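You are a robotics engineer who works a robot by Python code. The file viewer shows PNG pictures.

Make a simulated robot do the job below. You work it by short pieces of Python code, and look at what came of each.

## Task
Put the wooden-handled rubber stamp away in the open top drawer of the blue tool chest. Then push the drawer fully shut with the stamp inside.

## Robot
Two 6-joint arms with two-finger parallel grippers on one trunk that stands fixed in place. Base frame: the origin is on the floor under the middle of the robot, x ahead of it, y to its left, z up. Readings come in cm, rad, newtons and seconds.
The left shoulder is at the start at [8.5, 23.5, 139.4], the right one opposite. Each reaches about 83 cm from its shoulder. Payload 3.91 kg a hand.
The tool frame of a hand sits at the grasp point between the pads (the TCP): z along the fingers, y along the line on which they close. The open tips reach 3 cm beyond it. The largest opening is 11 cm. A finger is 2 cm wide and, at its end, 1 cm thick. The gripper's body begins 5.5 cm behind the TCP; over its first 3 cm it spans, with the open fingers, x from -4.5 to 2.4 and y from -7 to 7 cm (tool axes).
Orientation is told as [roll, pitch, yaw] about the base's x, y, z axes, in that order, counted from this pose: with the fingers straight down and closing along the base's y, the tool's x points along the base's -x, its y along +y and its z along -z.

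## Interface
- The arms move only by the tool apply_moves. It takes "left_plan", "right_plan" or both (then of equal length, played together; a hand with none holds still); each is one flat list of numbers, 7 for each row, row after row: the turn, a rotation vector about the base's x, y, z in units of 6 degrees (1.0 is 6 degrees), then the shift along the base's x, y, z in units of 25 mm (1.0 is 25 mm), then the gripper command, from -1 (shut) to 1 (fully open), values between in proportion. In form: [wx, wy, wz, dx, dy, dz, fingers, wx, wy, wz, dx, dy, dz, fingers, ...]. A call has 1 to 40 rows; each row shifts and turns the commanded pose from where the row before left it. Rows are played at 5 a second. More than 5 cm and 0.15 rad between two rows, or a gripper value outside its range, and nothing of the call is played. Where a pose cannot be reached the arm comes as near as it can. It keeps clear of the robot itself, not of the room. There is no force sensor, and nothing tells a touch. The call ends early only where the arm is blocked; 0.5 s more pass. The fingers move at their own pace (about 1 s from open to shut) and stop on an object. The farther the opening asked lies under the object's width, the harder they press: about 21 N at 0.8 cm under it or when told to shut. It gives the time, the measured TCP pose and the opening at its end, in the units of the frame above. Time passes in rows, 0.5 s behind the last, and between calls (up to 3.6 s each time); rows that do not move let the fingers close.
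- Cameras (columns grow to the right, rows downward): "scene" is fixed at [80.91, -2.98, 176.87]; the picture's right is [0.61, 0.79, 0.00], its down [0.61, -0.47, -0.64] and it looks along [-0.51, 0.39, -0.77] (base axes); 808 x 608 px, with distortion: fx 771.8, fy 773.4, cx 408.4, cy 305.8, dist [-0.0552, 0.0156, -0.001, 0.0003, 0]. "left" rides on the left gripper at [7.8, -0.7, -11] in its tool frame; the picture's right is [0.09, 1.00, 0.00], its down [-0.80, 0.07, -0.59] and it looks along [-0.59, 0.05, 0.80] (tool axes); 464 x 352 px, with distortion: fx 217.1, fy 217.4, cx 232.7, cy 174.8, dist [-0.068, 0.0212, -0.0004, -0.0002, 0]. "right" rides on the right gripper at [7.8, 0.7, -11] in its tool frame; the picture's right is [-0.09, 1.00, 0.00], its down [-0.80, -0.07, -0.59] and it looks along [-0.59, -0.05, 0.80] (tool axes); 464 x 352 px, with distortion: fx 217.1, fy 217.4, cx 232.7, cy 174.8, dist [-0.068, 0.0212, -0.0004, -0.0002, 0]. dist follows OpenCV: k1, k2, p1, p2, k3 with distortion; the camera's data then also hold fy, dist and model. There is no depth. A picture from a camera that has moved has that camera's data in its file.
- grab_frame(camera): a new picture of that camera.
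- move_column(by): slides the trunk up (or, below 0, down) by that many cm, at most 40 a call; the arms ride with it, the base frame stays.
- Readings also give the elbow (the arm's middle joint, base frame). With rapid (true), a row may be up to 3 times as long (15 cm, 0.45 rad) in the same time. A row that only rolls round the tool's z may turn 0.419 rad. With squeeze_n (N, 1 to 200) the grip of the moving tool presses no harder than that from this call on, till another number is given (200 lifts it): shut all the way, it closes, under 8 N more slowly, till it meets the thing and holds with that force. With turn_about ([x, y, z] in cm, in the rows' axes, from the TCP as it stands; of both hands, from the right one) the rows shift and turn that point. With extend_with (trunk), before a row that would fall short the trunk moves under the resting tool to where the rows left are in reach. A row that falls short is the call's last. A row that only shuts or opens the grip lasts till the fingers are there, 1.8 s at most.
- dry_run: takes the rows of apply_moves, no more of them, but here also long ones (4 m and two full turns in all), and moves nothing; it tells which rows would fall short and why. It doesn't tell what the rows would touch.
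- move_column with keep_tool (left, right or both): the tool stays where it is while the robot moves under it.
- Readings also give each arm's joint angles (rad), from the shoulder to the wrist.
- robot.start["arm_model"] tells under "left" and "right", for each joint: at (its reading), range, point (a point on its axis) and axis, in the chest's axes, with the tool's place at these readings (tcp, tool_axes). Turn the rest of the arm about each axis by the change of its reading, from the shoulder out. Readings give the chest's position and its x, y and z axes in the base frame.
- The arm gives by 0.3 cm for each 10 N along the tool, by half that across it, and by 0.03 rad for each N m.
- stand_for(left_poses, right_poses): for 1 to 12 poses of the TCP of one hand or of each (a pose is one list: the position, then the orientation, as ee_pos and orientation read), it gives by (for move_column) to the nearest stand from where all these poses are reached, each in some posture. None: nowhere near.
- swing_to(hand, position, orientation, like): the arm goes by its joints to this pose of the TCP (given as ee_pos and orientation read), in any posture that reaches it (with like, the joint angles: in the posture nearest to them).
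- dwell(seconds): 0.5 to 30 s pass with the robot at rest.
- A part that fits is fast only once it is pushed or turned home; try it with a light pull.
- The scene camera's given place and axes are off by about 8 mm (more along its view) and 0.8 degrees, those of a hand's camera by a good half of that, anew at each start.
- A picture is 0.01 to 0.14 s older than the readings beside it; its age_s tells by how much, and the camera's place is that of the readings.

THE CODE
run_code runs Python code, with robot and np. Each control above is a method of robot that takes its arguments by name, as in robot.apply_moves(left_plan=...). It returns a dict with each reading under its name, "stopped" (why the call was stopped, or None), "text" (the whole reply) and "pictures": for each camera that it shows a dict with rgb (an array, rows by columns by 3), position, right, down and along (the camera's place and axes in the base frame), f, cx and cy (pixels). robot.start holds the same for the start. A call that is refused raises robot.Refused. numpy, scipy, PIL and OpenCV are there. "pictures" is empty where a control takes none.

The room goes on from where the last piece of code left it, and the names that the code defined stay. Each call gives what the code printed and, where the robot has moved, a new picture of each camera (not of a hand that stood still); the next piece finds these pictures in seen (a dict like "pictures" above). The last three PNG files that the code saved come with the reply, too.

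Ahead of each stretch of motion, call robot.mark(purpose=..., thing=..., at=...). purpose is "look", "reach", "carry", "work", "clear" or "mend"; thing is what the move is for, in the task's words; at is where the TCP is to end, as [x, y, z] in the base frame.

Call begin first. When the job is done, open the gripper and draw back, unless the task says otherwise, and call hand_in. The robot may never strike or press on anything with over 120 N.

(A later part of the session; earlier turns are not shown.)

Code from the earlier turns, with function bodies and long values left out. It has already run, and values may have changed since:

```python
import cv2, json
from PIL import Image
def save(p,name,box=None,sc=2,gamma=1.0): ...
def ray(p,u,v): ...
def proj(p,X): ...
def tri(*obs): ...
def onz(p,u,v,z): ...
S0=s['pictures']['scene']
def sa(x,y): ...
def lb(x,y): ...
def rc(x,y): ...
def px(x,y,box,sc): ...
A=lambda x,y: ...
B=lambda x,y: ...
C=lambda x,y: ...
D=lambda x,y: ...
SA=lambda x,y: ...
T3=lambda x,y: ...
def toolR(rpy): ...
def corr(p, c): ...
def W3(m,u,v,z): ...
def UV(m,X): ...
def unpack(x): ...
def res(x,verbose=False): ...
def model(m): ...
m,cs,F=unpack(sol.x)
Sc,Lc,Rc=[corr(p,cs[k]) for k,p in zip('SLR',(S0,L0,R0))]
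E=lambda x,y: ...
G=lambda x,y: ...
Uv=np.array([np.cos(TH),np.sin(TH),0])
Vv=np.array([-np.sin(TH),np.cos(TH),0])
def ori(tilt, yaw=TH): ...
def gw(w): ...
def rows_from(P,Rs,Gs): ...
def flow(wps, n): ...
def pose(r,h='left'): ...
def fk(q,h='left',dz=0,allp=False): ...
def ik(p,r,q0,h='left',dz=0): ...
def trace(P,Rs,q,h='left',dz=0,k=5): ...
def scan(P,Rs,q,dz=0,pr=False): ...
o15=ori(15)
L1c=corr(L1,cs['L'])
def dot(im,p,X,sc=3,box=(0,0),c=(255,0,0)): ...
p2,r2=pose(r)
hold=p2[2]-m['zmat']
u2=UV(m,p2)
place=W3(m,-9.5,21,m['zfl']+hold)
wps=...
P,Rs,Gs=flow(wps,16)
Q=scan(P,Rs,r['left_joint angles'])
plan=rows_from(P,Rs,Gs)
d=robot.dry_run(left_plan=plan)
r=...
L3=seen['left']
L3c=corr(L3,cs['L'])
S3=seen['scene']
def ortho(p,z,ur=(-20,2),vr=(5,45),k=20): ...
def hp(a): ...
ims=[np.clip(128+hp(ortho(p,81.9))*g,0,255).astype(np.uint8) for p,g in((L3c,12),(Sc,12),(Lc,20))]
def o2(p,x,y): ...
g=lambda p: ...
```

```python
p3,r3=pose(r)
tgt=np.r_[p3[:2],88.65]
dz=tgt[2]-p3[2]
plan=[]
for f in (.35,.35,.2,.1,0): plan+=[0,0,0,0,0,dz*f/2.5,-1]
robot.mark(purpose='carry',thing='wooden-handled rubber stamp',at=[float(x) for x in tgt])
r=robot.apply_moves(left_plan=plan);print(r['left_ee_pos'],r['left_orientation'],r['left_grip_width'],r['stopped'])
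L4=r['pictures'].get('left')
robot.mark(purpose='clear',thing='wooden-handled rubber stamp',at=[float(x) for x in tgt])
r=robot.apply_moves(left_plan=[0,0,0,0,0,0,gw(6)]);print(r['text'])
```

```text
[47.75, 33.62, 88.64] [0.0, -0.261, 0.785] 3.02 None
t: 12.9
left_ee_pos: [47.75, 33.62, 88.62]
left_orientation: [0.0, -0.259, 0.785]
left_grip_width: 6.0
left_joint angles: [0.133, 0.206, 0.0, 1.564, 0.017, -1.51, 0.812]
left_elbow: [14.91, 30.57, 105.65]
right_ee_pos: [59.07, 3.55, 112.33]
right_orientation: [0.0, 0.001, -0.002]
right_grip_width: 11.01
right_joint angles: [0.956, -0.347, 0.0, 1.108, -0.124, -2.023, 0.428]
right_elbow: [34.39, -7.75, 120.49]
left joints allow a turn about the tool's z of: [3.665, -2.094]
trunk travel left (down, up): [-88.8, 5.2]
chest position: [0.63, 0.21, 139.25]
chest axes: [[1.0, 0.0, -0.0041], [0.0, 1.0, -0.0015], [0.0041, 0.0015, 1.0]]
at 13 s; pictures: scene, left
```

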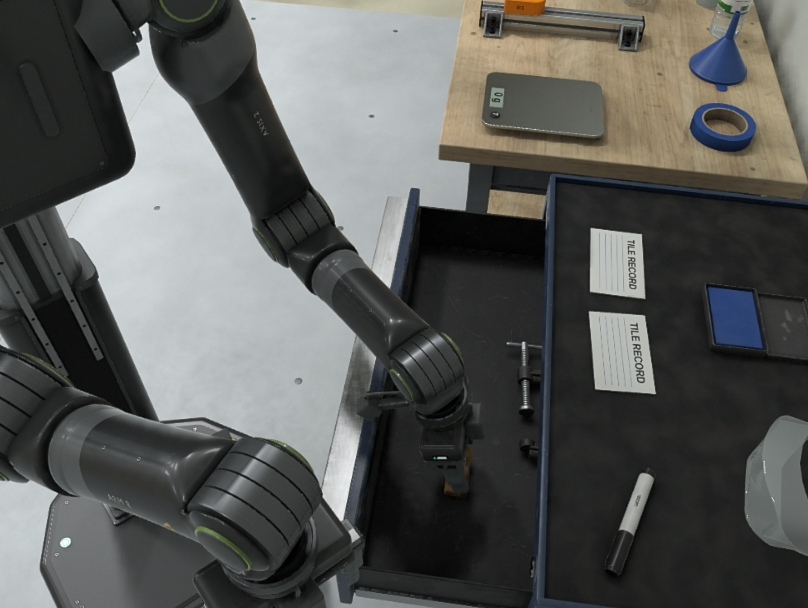

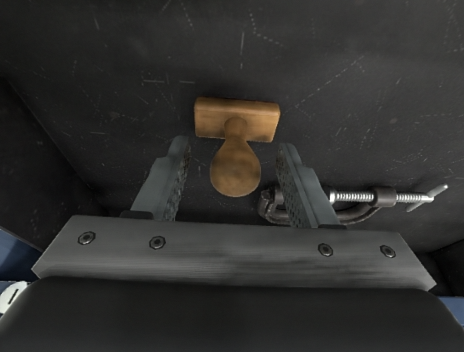

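```python
p4,r4=pose(r);u4=UV(m,p4)
wps=[(p4,r4,gw(6)),(W3(m,u4[0]-1.4,u4[1]+0.1,94.5),o15,gw(6)),(W3(m,-15,24,98.6),o15,gw(4)),(W3(m,-22,29.5,99.4),o15,gw(1.2)),(W3(m,-28,33.3,98.4),o15,-1),(W3(m,-30,34,94.5),o15,-1)]
P,Rs,Gs=flow(wps,15)
Q=scan(P,Rs,r['left_joint angles'],pr=True)
plan=rows_from(P,Rs,Gs)
d=robot.dry_run(left_plan=plan);print(d['text'])
if 'every row is in reach' in d['text']:
    robot.mark(purpose='reach',thing='top drawer of the blue tool chest',at=[float(x) for x in P[-1]])
    r=robot.apply_moves(left_plan=plan);print(r['text']);print(P[-1])
```

```text
[-9.36 20.97 88.62] [ 0.14  0.21  1.54  0.02 -1.5   0.81] 0.0 elbow [ 15.27  30.62 105.73]
[-9.43 20.92 89.2 ] [ 0.14  0.21  1.56  0.02 -1.52  0.81] 0.0 elbow [ 15.28  30.66 105.75]
[-9.69 20.86 90.8 ] [ 0.14  0.21  1.62  0.03 -1.58  0.81] 0.0 elbow [ 15.29  30.75 105.77]
[-10.23  20.92  92.97] [ 0.14  0.22  1.7   0.03 -1.65  0.82] 0.0 elbow [ 15.2   30.86 105.77]
[-11.09  21.22  95.16] [ 0.13  0.22  1.78  0.03 -1.73  0.82] 0.0 elbow [ 14.93  30.95 105.74]
[-12.79  22.36  97.27] [ 0.1   0.22  1.9   0.03 -1.82  0.82] 0.0 elbow [ 13.7   31.04 105.54]
[-14.86  23.9   98.56] [ 0.05  0.21  2.01  0.03 -1.88  0.82] 0.0 elbow [ 11.81  30.91 105.26]
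[-16.9   25.47  98.97] [-0.01  0.2   2.1   0.01 -1.9   0.81] 0.0 elbow [  9.55  30.49 105.01]
[-19.09  27.25  99.26] [-0.08  0.19  2.19 -0.   -1.92  0.8 ] 0.0 elbow [  6.92  29.93 104.88]
[-21.34  29.01  99.39] [-0.16  0.16  2.26 -0.02 -1.92  0.78] 0.0 elbow [  4.09  29.08 104.93]
[-23.7   30.69  99.32] [-0.25  0.12  2.33 -0.06 -1.9   0.74] 0.0 elbow [  1.02  27.64 105.2 ]
[-26.22  32.32  98.94] [-0.35  0.07  2.38 -0.1  -1.85  0.69] 0.0 elbow [ -2.37  25.46 105.83]
[-28.12  33.36  98.33] [-0.43  0.01  2.41 -0.14 -1.79  0.65] 0.0 elbow [ -4.91  23.24 106.62]
[-29.25  33.82  96.73] [-0.49 -0.04  2.38 -0.16 -1.7   0.62] 0.0 elbow [ -6.65  21.41 107.39]
[-29.83  33.98  95.1 ] [-0.52 -0.06  2.33 -0.18 -1.62  0.6 ] 0.0 elbow [ -7.57  20.34 107.89]
[-30.   34.   94.5] [-0.53 -0.07  2.32 -0.18 -1.59  0.6 ] 0.0 elbow [ -7.8   20.03 108.04]
every row is in reach
t: 16.4
left_ee_pos: [23.8, 28.18, 94.48]
left_orientation: [0.006, -0.269, 0.783]
left_grip_width: 0.0
left_joint angles: [-0.541, -0.094, 0.0, 2.325, -0.204, -1.578, 0.579]
left_elbow: [-8.0, 19.21, 108.02]
right_ee_pos: [59.05, 3.56, 112.35]
right_orientation: [0.0, 0.001, -0.002]
right_grip_width: 11.01
right_joint angles: [0.962, -0.346, 0.0, 1.096, -0.12, -2.018, 0.429]
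right_elbow: [34.53, -7.85, 120.63]
left joints allow a turn about the tool's z of: [3.491, -2.269]
trunk travel left (down, up): [-88.8, 5.2]
chest position: [0.37, 0.07, 139.24]
chest axes: [[1.0, 0.0, -0.0027], [0.0, 1.0, -0.0012], [0.0027, 0.0012, 1.0]]
[23.95 28.22 94.5 ]
at 16 s; pictures: scene, left
```

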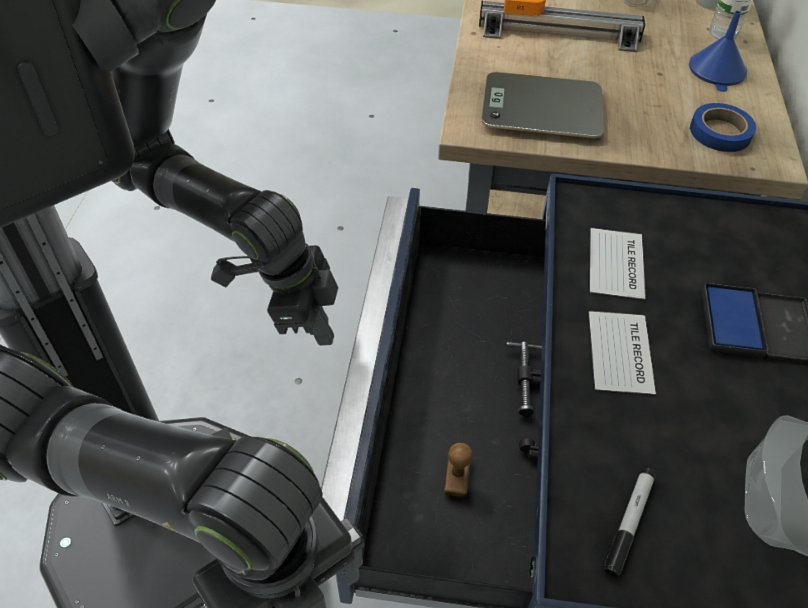

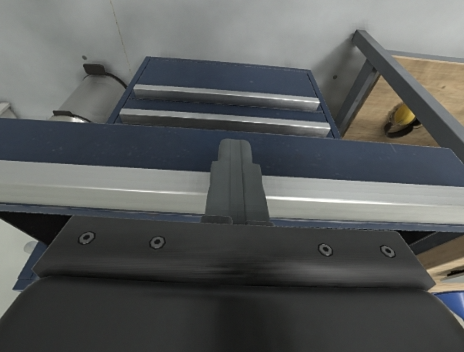

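```python
L5=seen['left'];L5c=corr(L5,cs['L']);S5=seen['scene']
sc=3
im=cv2.resize((255*(L5['rgb']/255.)**0.7).astype(np.uint8),None,fx=3,fy=3,interpolation=cv2.INTER_CUBIC)
vs=np.arange(6,66,3)
dot(im,L5c,[W3(m,m['uh'],v,m['zh']) for v in vs]);dot(im,L5c,[W3(m,m['uf'],v,m['zf']) for v in vs],c=(0,255,0));dot(im,L5c,[W3(m,m['uf'],v,m['zfb']) for v in vs],c=(255,255,0))
Image.fromarray(im).save('a.png')
save(L5,'b.png',(264,60,464,260),6,0.7)
print(UV(m,L5c['position']))
```

```text
[-40.11  33.37 102.53]
at 16 s; pictures: a.png, b.png
```

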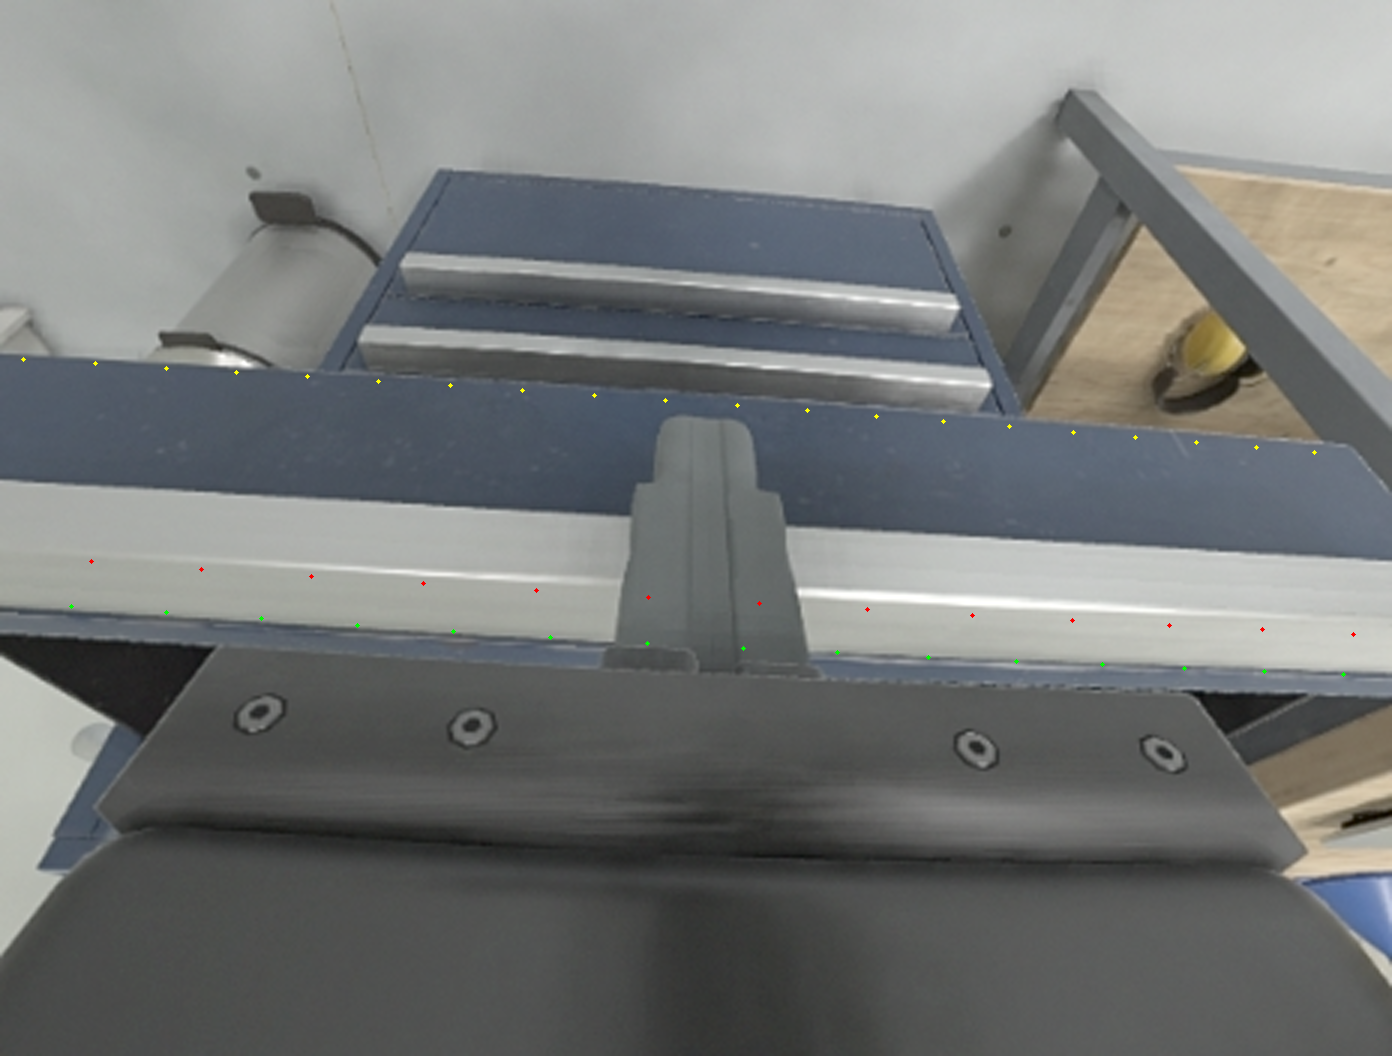

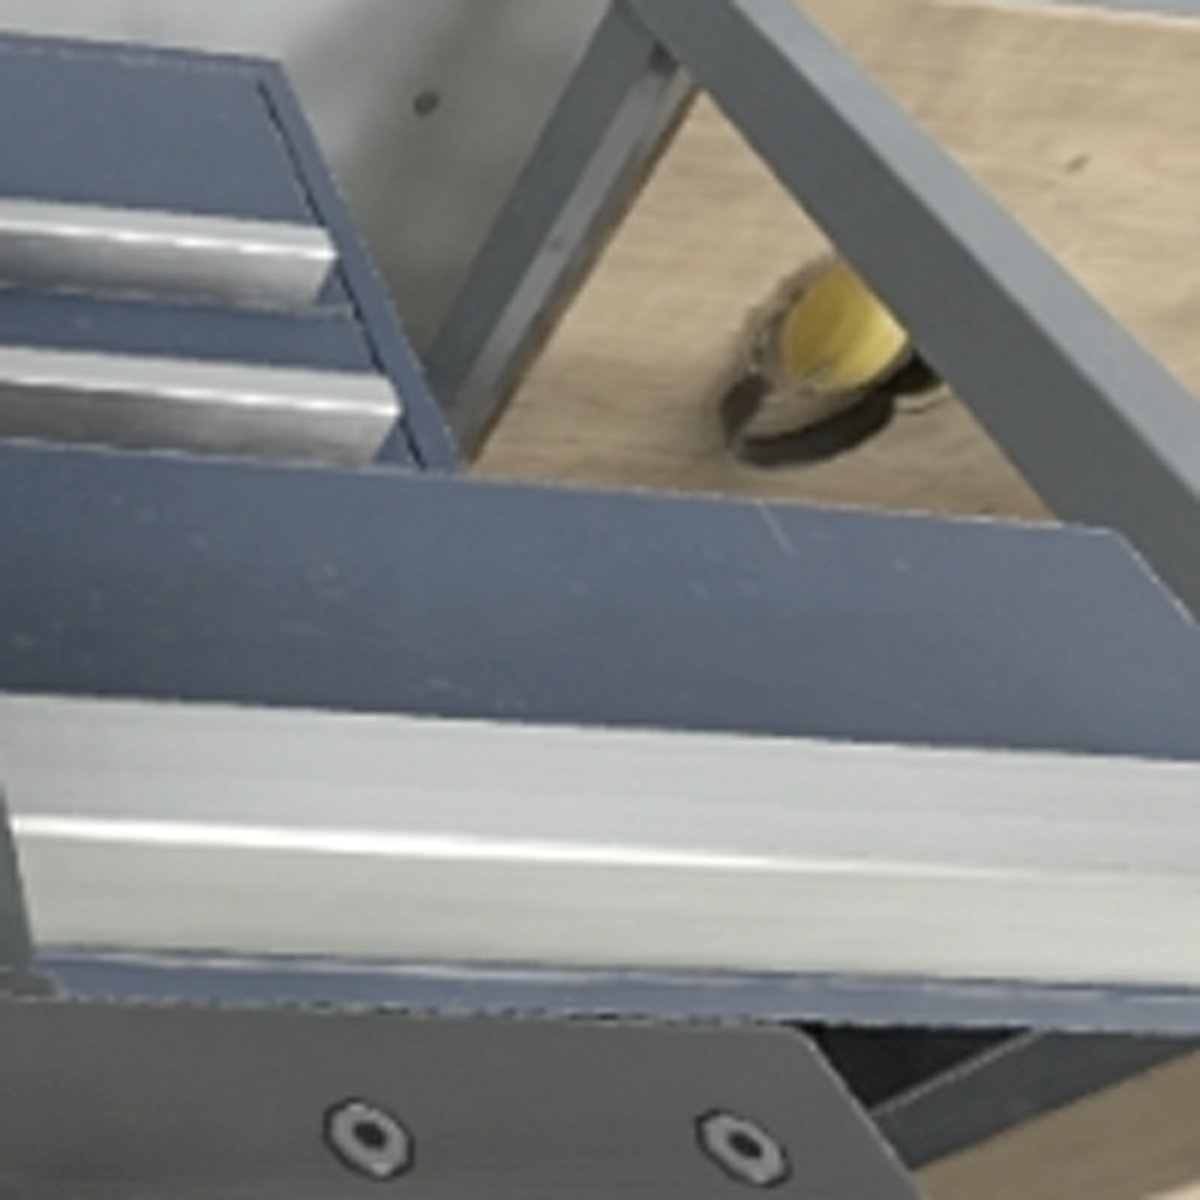

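```python
def uzray(p,uv):
    o,d=ray(p,*uv);a=UV(m,o);b=UV(m,o+d)-a;return a[[0,2]],b[[0,2]]
def onu(p,uv,u):
    o,d=ray(p,*uv);a=UV(m,o);b=UV(m,o+d)-a;return a+b*(u-a[0])/b[0]
for nm,q in [('lip top',T3(820,594)),('lip top',T3(500,574)),('lip bottom',T3(820,530)),('lip bottom',T3(500,508)),('root',T3(830,653))]:
    print(nm,[onu(L5c,q,u) for u in(-25.6,-25.3,-25.0,-21.9)])
for z in (91,92,92.6,93): print(z,UV(m,onz(Sc,*SA(140,450),z)),UV(m,onz(Sc,*A(91,381),z)),UV(m,onz(Lc,*C(97,262),z)),UV(m,onz(Lc,*T3(316,2),z)))
# lower handles' lip, for the shut position
for q in [T3(990,385),T3(362,339),T3(959,306),T3(402,265)]: print([onu(L5c,q,u) for u in (-3.4,)])
```

```text
lip top [array([-25.6 ,  37.59,  93.14]), array([-25.3 ,  37.68,  92.94]), array([-25.  ,  37.77,  92.75]), array([-21.9 ,  38.67,  90.74])]
lip top [array([-25.6 ,  29.1 ,  93.11]), array([-25.3 ,  29.01,  92.91]), array([-25.  ,  28.92,  92.72]), array([-21.9 ,  28.01,  90.71])]
lip bottom [array([-25.6 ,  37.8 ,  90.95]), array([-25.3 ,  37.9 ,  90.71]), array([-25.  ,  37.99,  90.47]), array([-21.9 ,  38.93,  88.  ])]
lip bottom [array([-25.6 ,  28.64,  90.89]), array([-25.3 ,  28.54,  90.65]), array([-25.  ,  28.45,  90.41]), array([-21.9 ,  27.43,  87.93])]
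root [array([-25.6 ,  37.68,  94.88]), array([-25.3 ,  37.77,  94.72]), array([-25.  ,  37.86,  94.57]), array([-21.9 ,  38.78,  92.93])]
91 [-25.53  35.2   91.  ] [-25.64  64.97  91.  ] [-25.99   3.3   91.  ] [-25.88  26.55  91.  ]
92 [-25.36  34.46  92.  ] [-25.47  63.89  92.  ] [-25.62   4.16  92.  ] [-25.52  26.87  92.  ]
92.6 [-25.25  34.02  92.6 ] [-25.36  63.24  92.6 ] [-25.41   4.68  92.6 ] [-25.3   27.07  92.6 ]
93 [-25.18  33.72  93.  ] [-25.29  62.8   93.  ] [-25.26   5.03  93.  ] [-25.16  27.19  93.  ]
[array([-3.4 , 62.63, 54.69])]
[array([-3.4 ,  5.18, 54.83])]
[array([-3.4 , 62.78, 41.77])]
[array([-3.4 ,  4.92, 42.44])]
at 16 s; pictures: none, as the robot has not moved
```

```python
p5,r5=pose(r);u5=UV(m,p5)
steps=[0.5,0.9,0.9,0.8,0.8,1.1,1.5,1.8,1.9,1.9,1.9,1.9,1.9,1.8,1.5,1.2,0.9,0.6,0.3]
us=u5[0]+np.r_[0,np.cumsum(steps)]*((-5.8-u5[0])/sum(steps))
zs=np.r_[u5[2],94.1,93.5,93.15,[93.0]*(len(us)-4)]
P=np.array([W3(m,u,u5[1],z) for u,z in zip(us,zs)]);Rs=[r5]+[o15]*(len(P)-1)
plan=rows_from(P,Rs,[-1]*len(P))
d=robot.dry_run(left_plan=plan);print(d['text'])
if 'every row is in reach' in d['text']:
    robot.mark(purpose='work',thing='top drawer of the blue tool chest',at=[float(x) for x in W3(m,-5,u5[1],93)])
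    r=robot.apply_moves(left_plan=plan);print(r['text']);print(P[-1],UV(m,r['left_ee_pos']))
```

```text
every row is in reach
t: 20.6
left_ee_pos: [41.14, 45.48, 93.06]
left_orientation: [-0.006, -0.261, 0.786]
left_grip_width: 0.0
left_joint angles: [-0.051, 0.6, 0.0, 1.752, 0.405, -1.497, 0.873]
left_elbow: [8.25, 43.27, 110.45]
right_ee_pos: [59.04, 3.52, 112.36]
right_orientation: [0.0, 0.001, -0.002]
right_grip_width: 11.01
right_joint angles: [0.955, -0.346, 0.0, 1.11, -0.122, -2.025, 0.426]
right_elbow: [34.18, -8.17, 120.33]
left joints allow a turn about the tool's z of: [3.84, -2.094]
trunk travel left (down, up): [-88.8, 5.2]
chest position: [0.45, 0.31, 139.32]
chest axes: [[1.0, 0.0, -0.0035], [-0.0001, 1.0, -0.0021], [0.0035, 0.0021, 1.0]]
[40.99 45.4  93.  ] [-5.64 34.03 93.06]
at 21 s; pictures: scene, left
```

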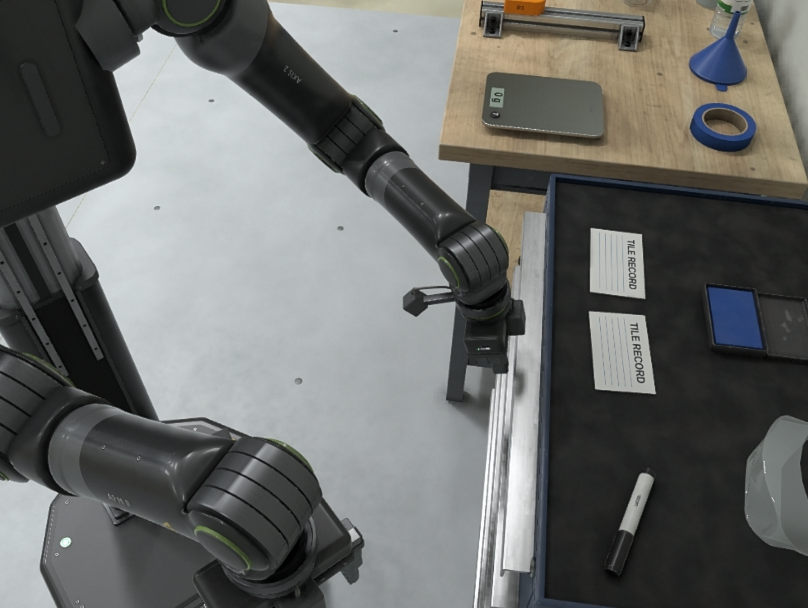

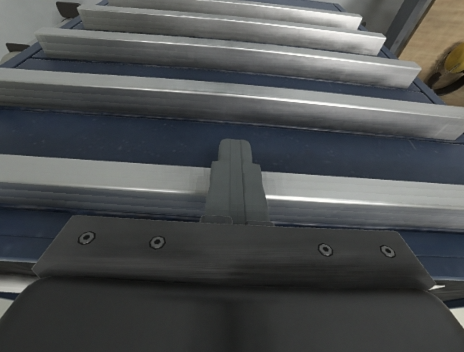

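```python
L6=seen['left'];L6c=corr(L6,cs['L']);S6=seen['scene']
save(S6,'a.png',(470,500,570,608),10,0.6)
save(S6,'b.png',(490,165,590,275),10,0.6)
save(L6,'c.png',None,3,0.6)
```

```text
at 21 s; pictures: a.png, b.png, c.png
```

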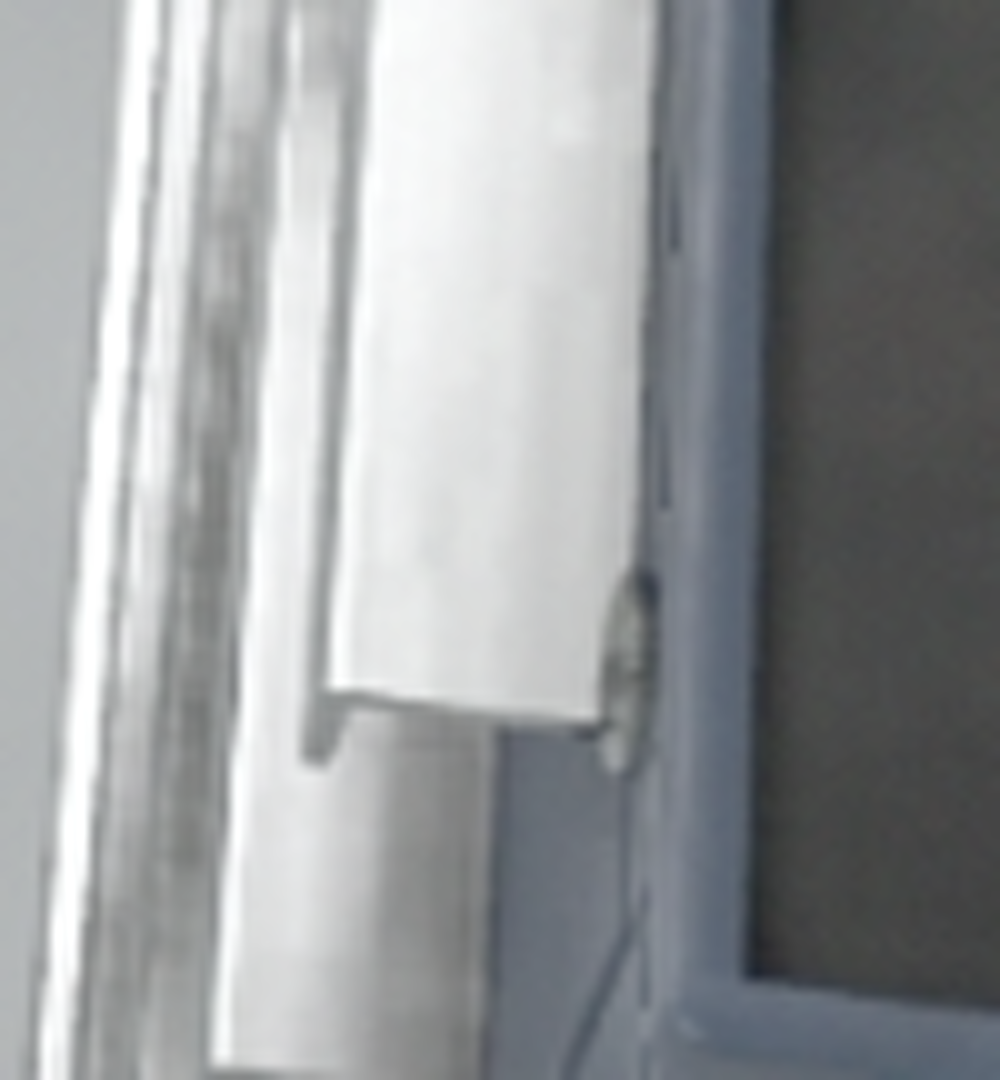

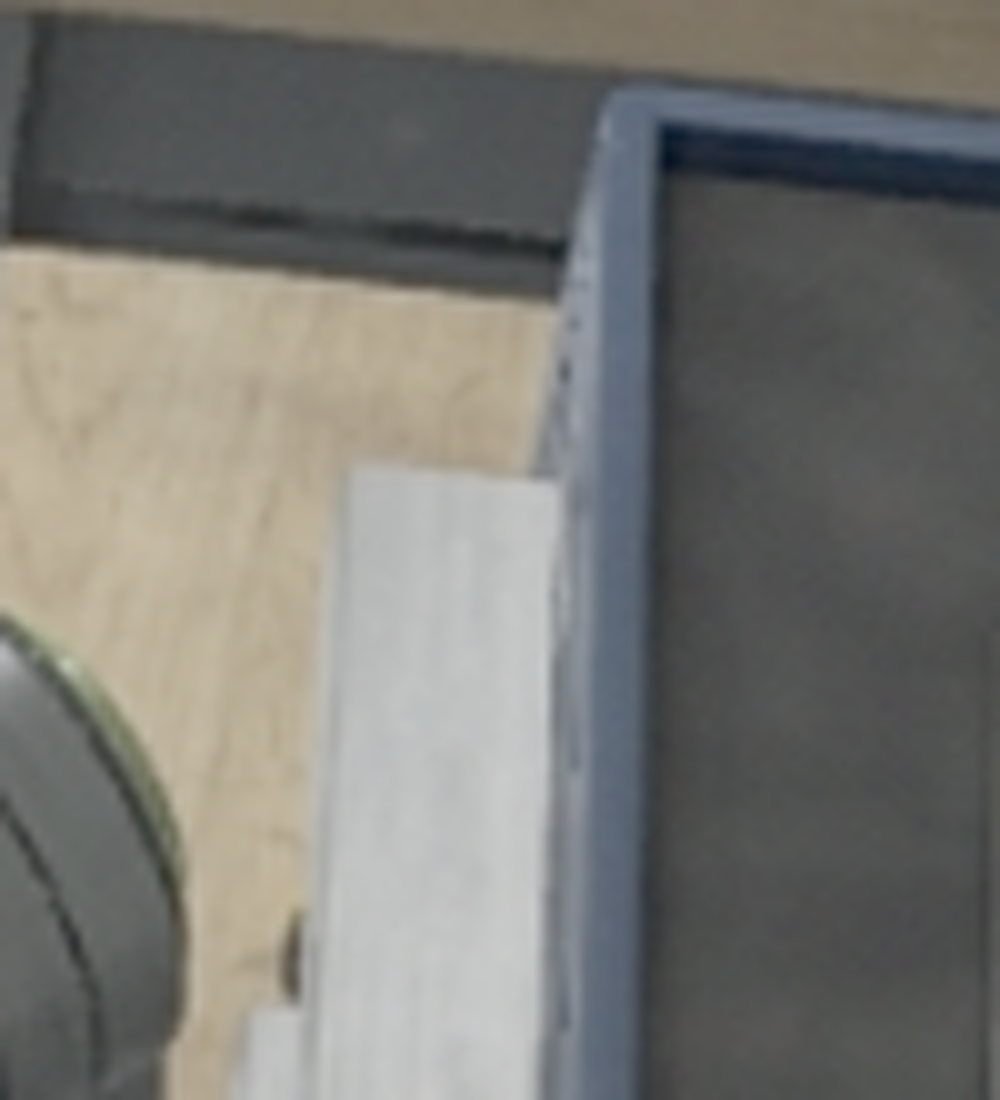

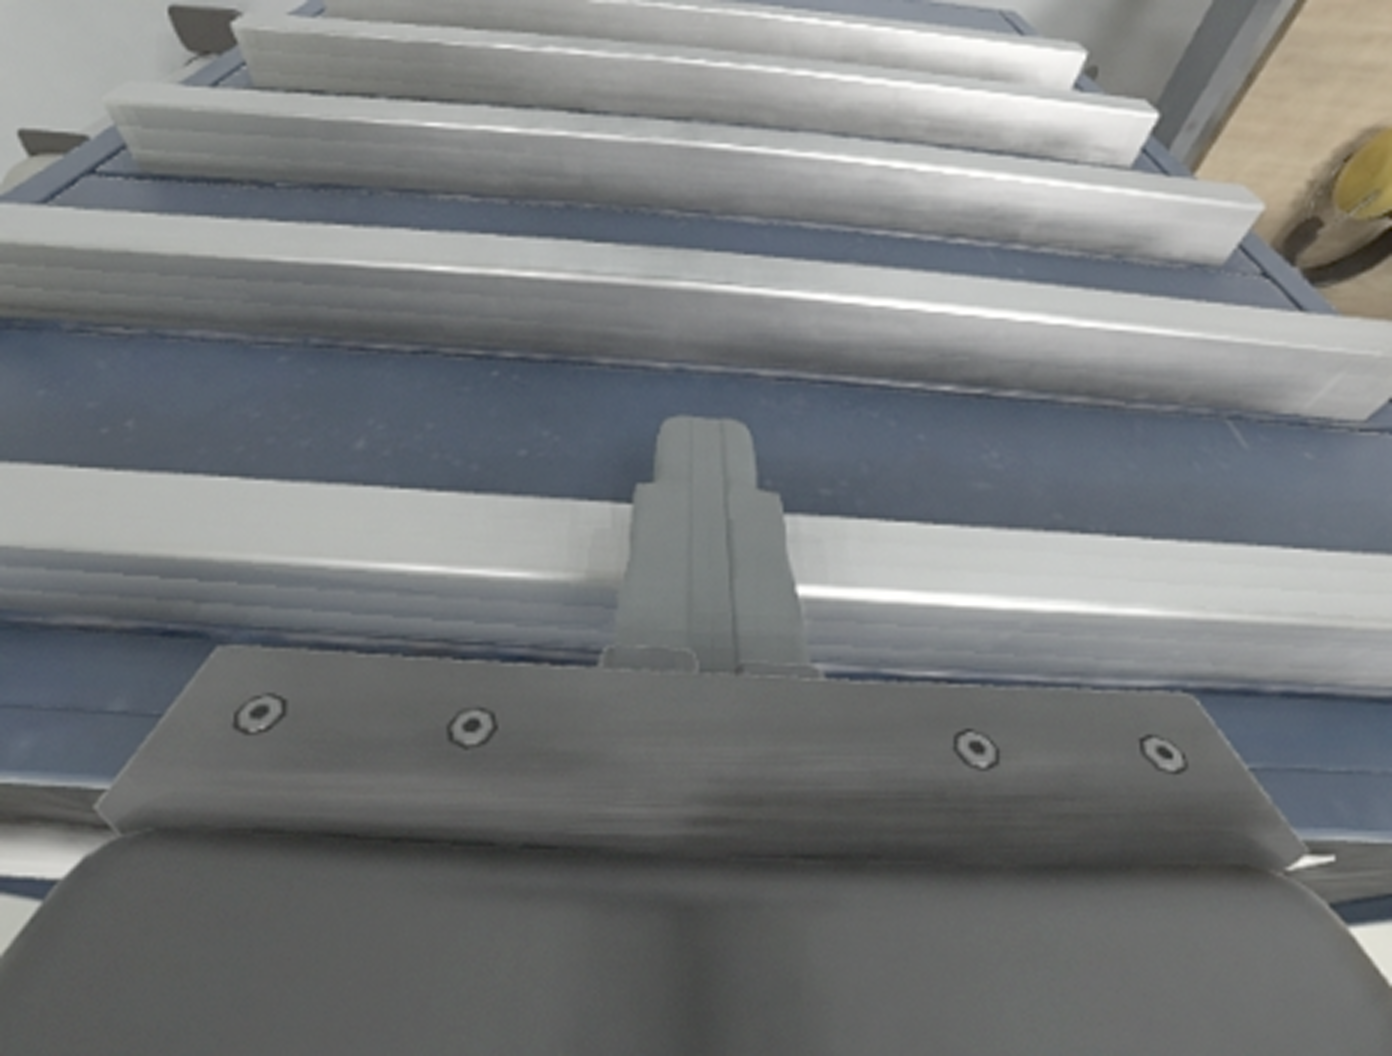

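```python
H=lambda x,y:px(x,y,(470,500),10);J=lambda x,y:px(x,y,(490,165),10)
print('top handle near',UV(m,onz(Sc,*H(328,690),92.8)),'root',UV(m,onz(Sc,*H(640,400),92.8)))
print('top handle far',UV(m,onz(Sc,*J(352,467),92.8)),'root',UV(m,onz(Sc,*J(560,482),92.8)))
for z in (80.5,81,81.5): print(z,'2nd near',UV(m,onz(Sc,*H(213,1065),z)),'root',UV(m,onz(Sc,*H(497,800),z)),'far',UV(m,onz(Sc,*J(250,1008),z)))
print('open: near',UV(m,onz(Sc,*SA(140,450),92.8)))
for nm,q in [('lip top',T3(820,591)),('lip bottom',T3(820,517)),('2nd lip top',T3(820,297)),('root',T3(830,662)),('2nd root',T3(830,378))]:
    print(nm,[onu(L6c,q,u) for u in(-4,-3.4,-0.6,0)])
```

```text
top handle near [-3.38  4.87 92.8 ] root [-0.05  8.74 92.8 ]
top handle far [-3.36 62.77 92.8 ] root [-0.08 62.93 92.8 ]
80.5 2nd near [-3.45  4.74 80.5 ] root [-0.13  8.57 80.5 ] far [-3.51 62.45 80.5 ]
81 2nd near [-3.49  4.57 81.  ] root [-0.18  8.38 81.  ] far [-3.54 61.98 81.  ]
81.5 2nd near [-3.53  4.4  81.5 ] root [-0.23  8.19 81.5 ] far [-3.58 61.51 81.5 ]
open: near [-25.22  33.87  92.8 ]
lip top [array([-4.  , 36.58, 93.24]), array([-3.4 , 36.75, 92.84]), array([-0.6 , 37.55, 90.96]), array([ 0.  , 37.72, 90.56])]
lip bottom [array([-4.  , 36.77, 91.13]), array([-3.4 , 36.95, 90.62]), array([-0.6 , 37.79, 88.24]), array([ 0.  , 37.97, 87.73])]
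2nd lip top [array([-4.  , 37.66, 81.52]), array([-3.4 , 37.88, 80.52]), array([-0.6 , 38.94, 75.84]), array([ 0.  , 39.16, 74.84])]
root [array([-4.  , 36.64, 94.94]), array([-3.4 , 36.81, 94.63]), array([-0.6 , 37.63, 93.16]), array([ 0.  , 37.8 , 92.85])]
2nd root [array([-4.  , 37.55, 85.81]), array([-3.4 , 37.77, 85.03]), array([-0.6 , 38.8 , 81.38]), array([-0.  , 39.02, 80.6 ])]
at 21 s; pictures: none, as the robot has not moved
```

```python
p6,r6=pose(r);u6=UV(m,p6)
wps=[(p6,r6,-1),(W3(m,-9,34,94.5),o15,-0.6),(W3(m,-16,34,100),o15,1)]
P,Rs,Gs=flow(wps,8)
plan=rows_from(P,Rs,Gs)
d=robot.dry_run(left_plan=plan);print(d['text'])
if 'every row is in reach' in d['text']:
    robot.mark(purpose='clear',thing='top drawer of the blue tool chest',at=[float(x) for x in P[-1]])
    r=robot.apply_moves(left_plan=plan);print(r['text'])
    S7=robot.grab_frame(camera='scene')['pictures']['scene']
    for box in [(490,500,560,600),(515,195,560,235),(570,220,670,400),(595,455,665,585),(700,270,808,370),(735,410,808,560)]:
        for ref in (S6,S0):
            a=g(ref)[box[1]:box[3],box[0]:box[2]];b=g(S7)[box[1]:box[3],box[0]:box[2]]
            print(box,np.round(cv2.phaseCorrelate(a.copy(),b.copy(),cv2.createHanningWindow(a.shape[::-1],cv2.CV_32F))[0],2),end=' | ')
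        print()
    save(S7,'a.png',(470,500,570,608),10,0.6)
```

```text
every row is in reach
t: 22.6
left_ee_pos: [33.77, 38.08, 99.89]
left_orientation: [0.001, -0.258, 0.788]
left_grip_width: 11.0
left_joint angles: [-0.192, 0.541, 0.0, 2.222, 0.34, -1.81, 1.016]
left_elbow: [3.61, 41.48, 109.59]
right_ee_pos: [59.06, 3.56, 112.33]
right_orientation: [0.0, 0.001, -0.002]
right_grip_width: 11.01
right_joint angles: [0.958, -0.346, 0.0, 1.103, -0.12, -2.021, 0.428]
right_elbow: [34.35, -7.92, 120.48]
left joints allow a turn about the tool's z of: [4.014, -1.92]
trunk travel left (down, up): [-88.8, 5.2]
chest position: [0.42, 0.3, 139.32]
chest axes: [[1.0, 0.0, -0.0034], [0.0, 1.0, -0.002], [0.0034, 0.002, 1.0]]
(490, 500, 560, 600) [0.04 0.26] | (490, 500, 560, 600) [ 0.07 -0.16] | 
(515, 195, 560, 235) [ 0.48 -0.1 ] | (515, 195, 560, 235) [ 1.76 -0.68] | 
(570, 220, 670, 400) [-0.01  0.01] | (570, 220, 670, 400) [-0.01  0.02] | 
(595, 455, 665, 585) [0.04 0.52] | (595, 455, 665, 585) [0.02 0.53] | 
(700, 270, 808, 370) [0.05 0.05] | (700, 270, 808, 370) [0.02 0.03] | 
(735, 410, 808, 560) [ 0.52 -0.07] | (735, 410, 808, 560) [ 0.53 -0.05] |
at 23 s; pictures: scene, left, a.png
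```

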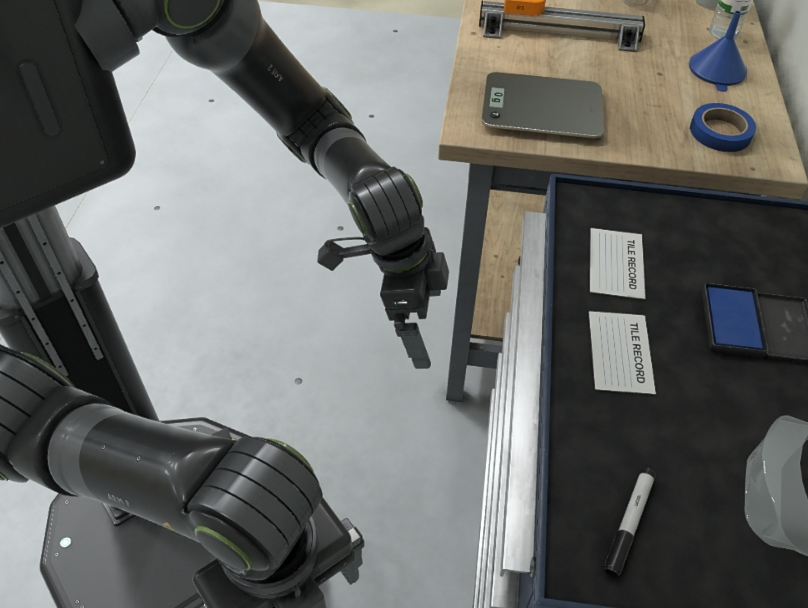

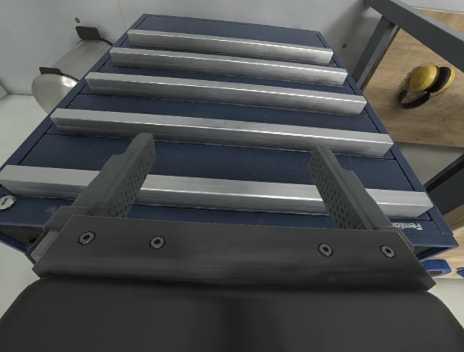

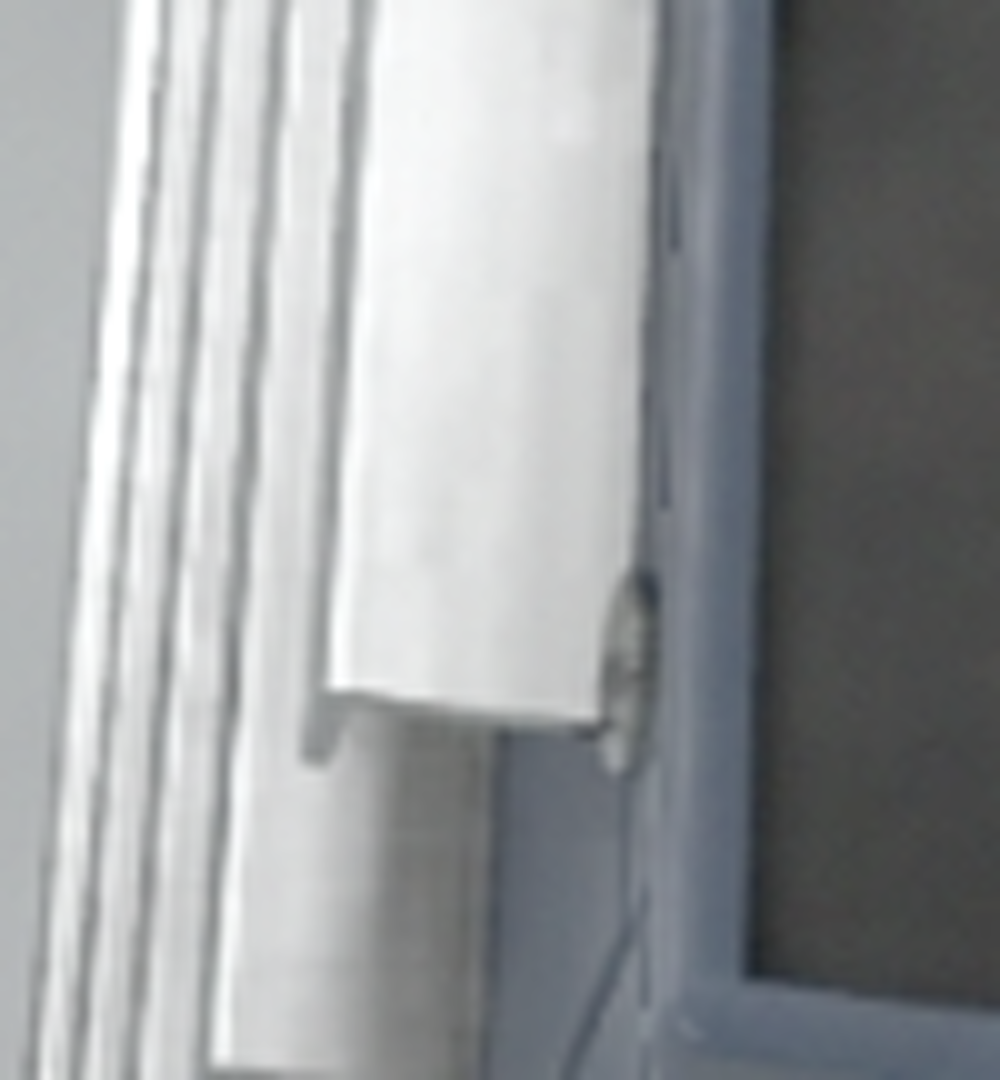

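Request:
hand_in()

```text
Handed in.
```

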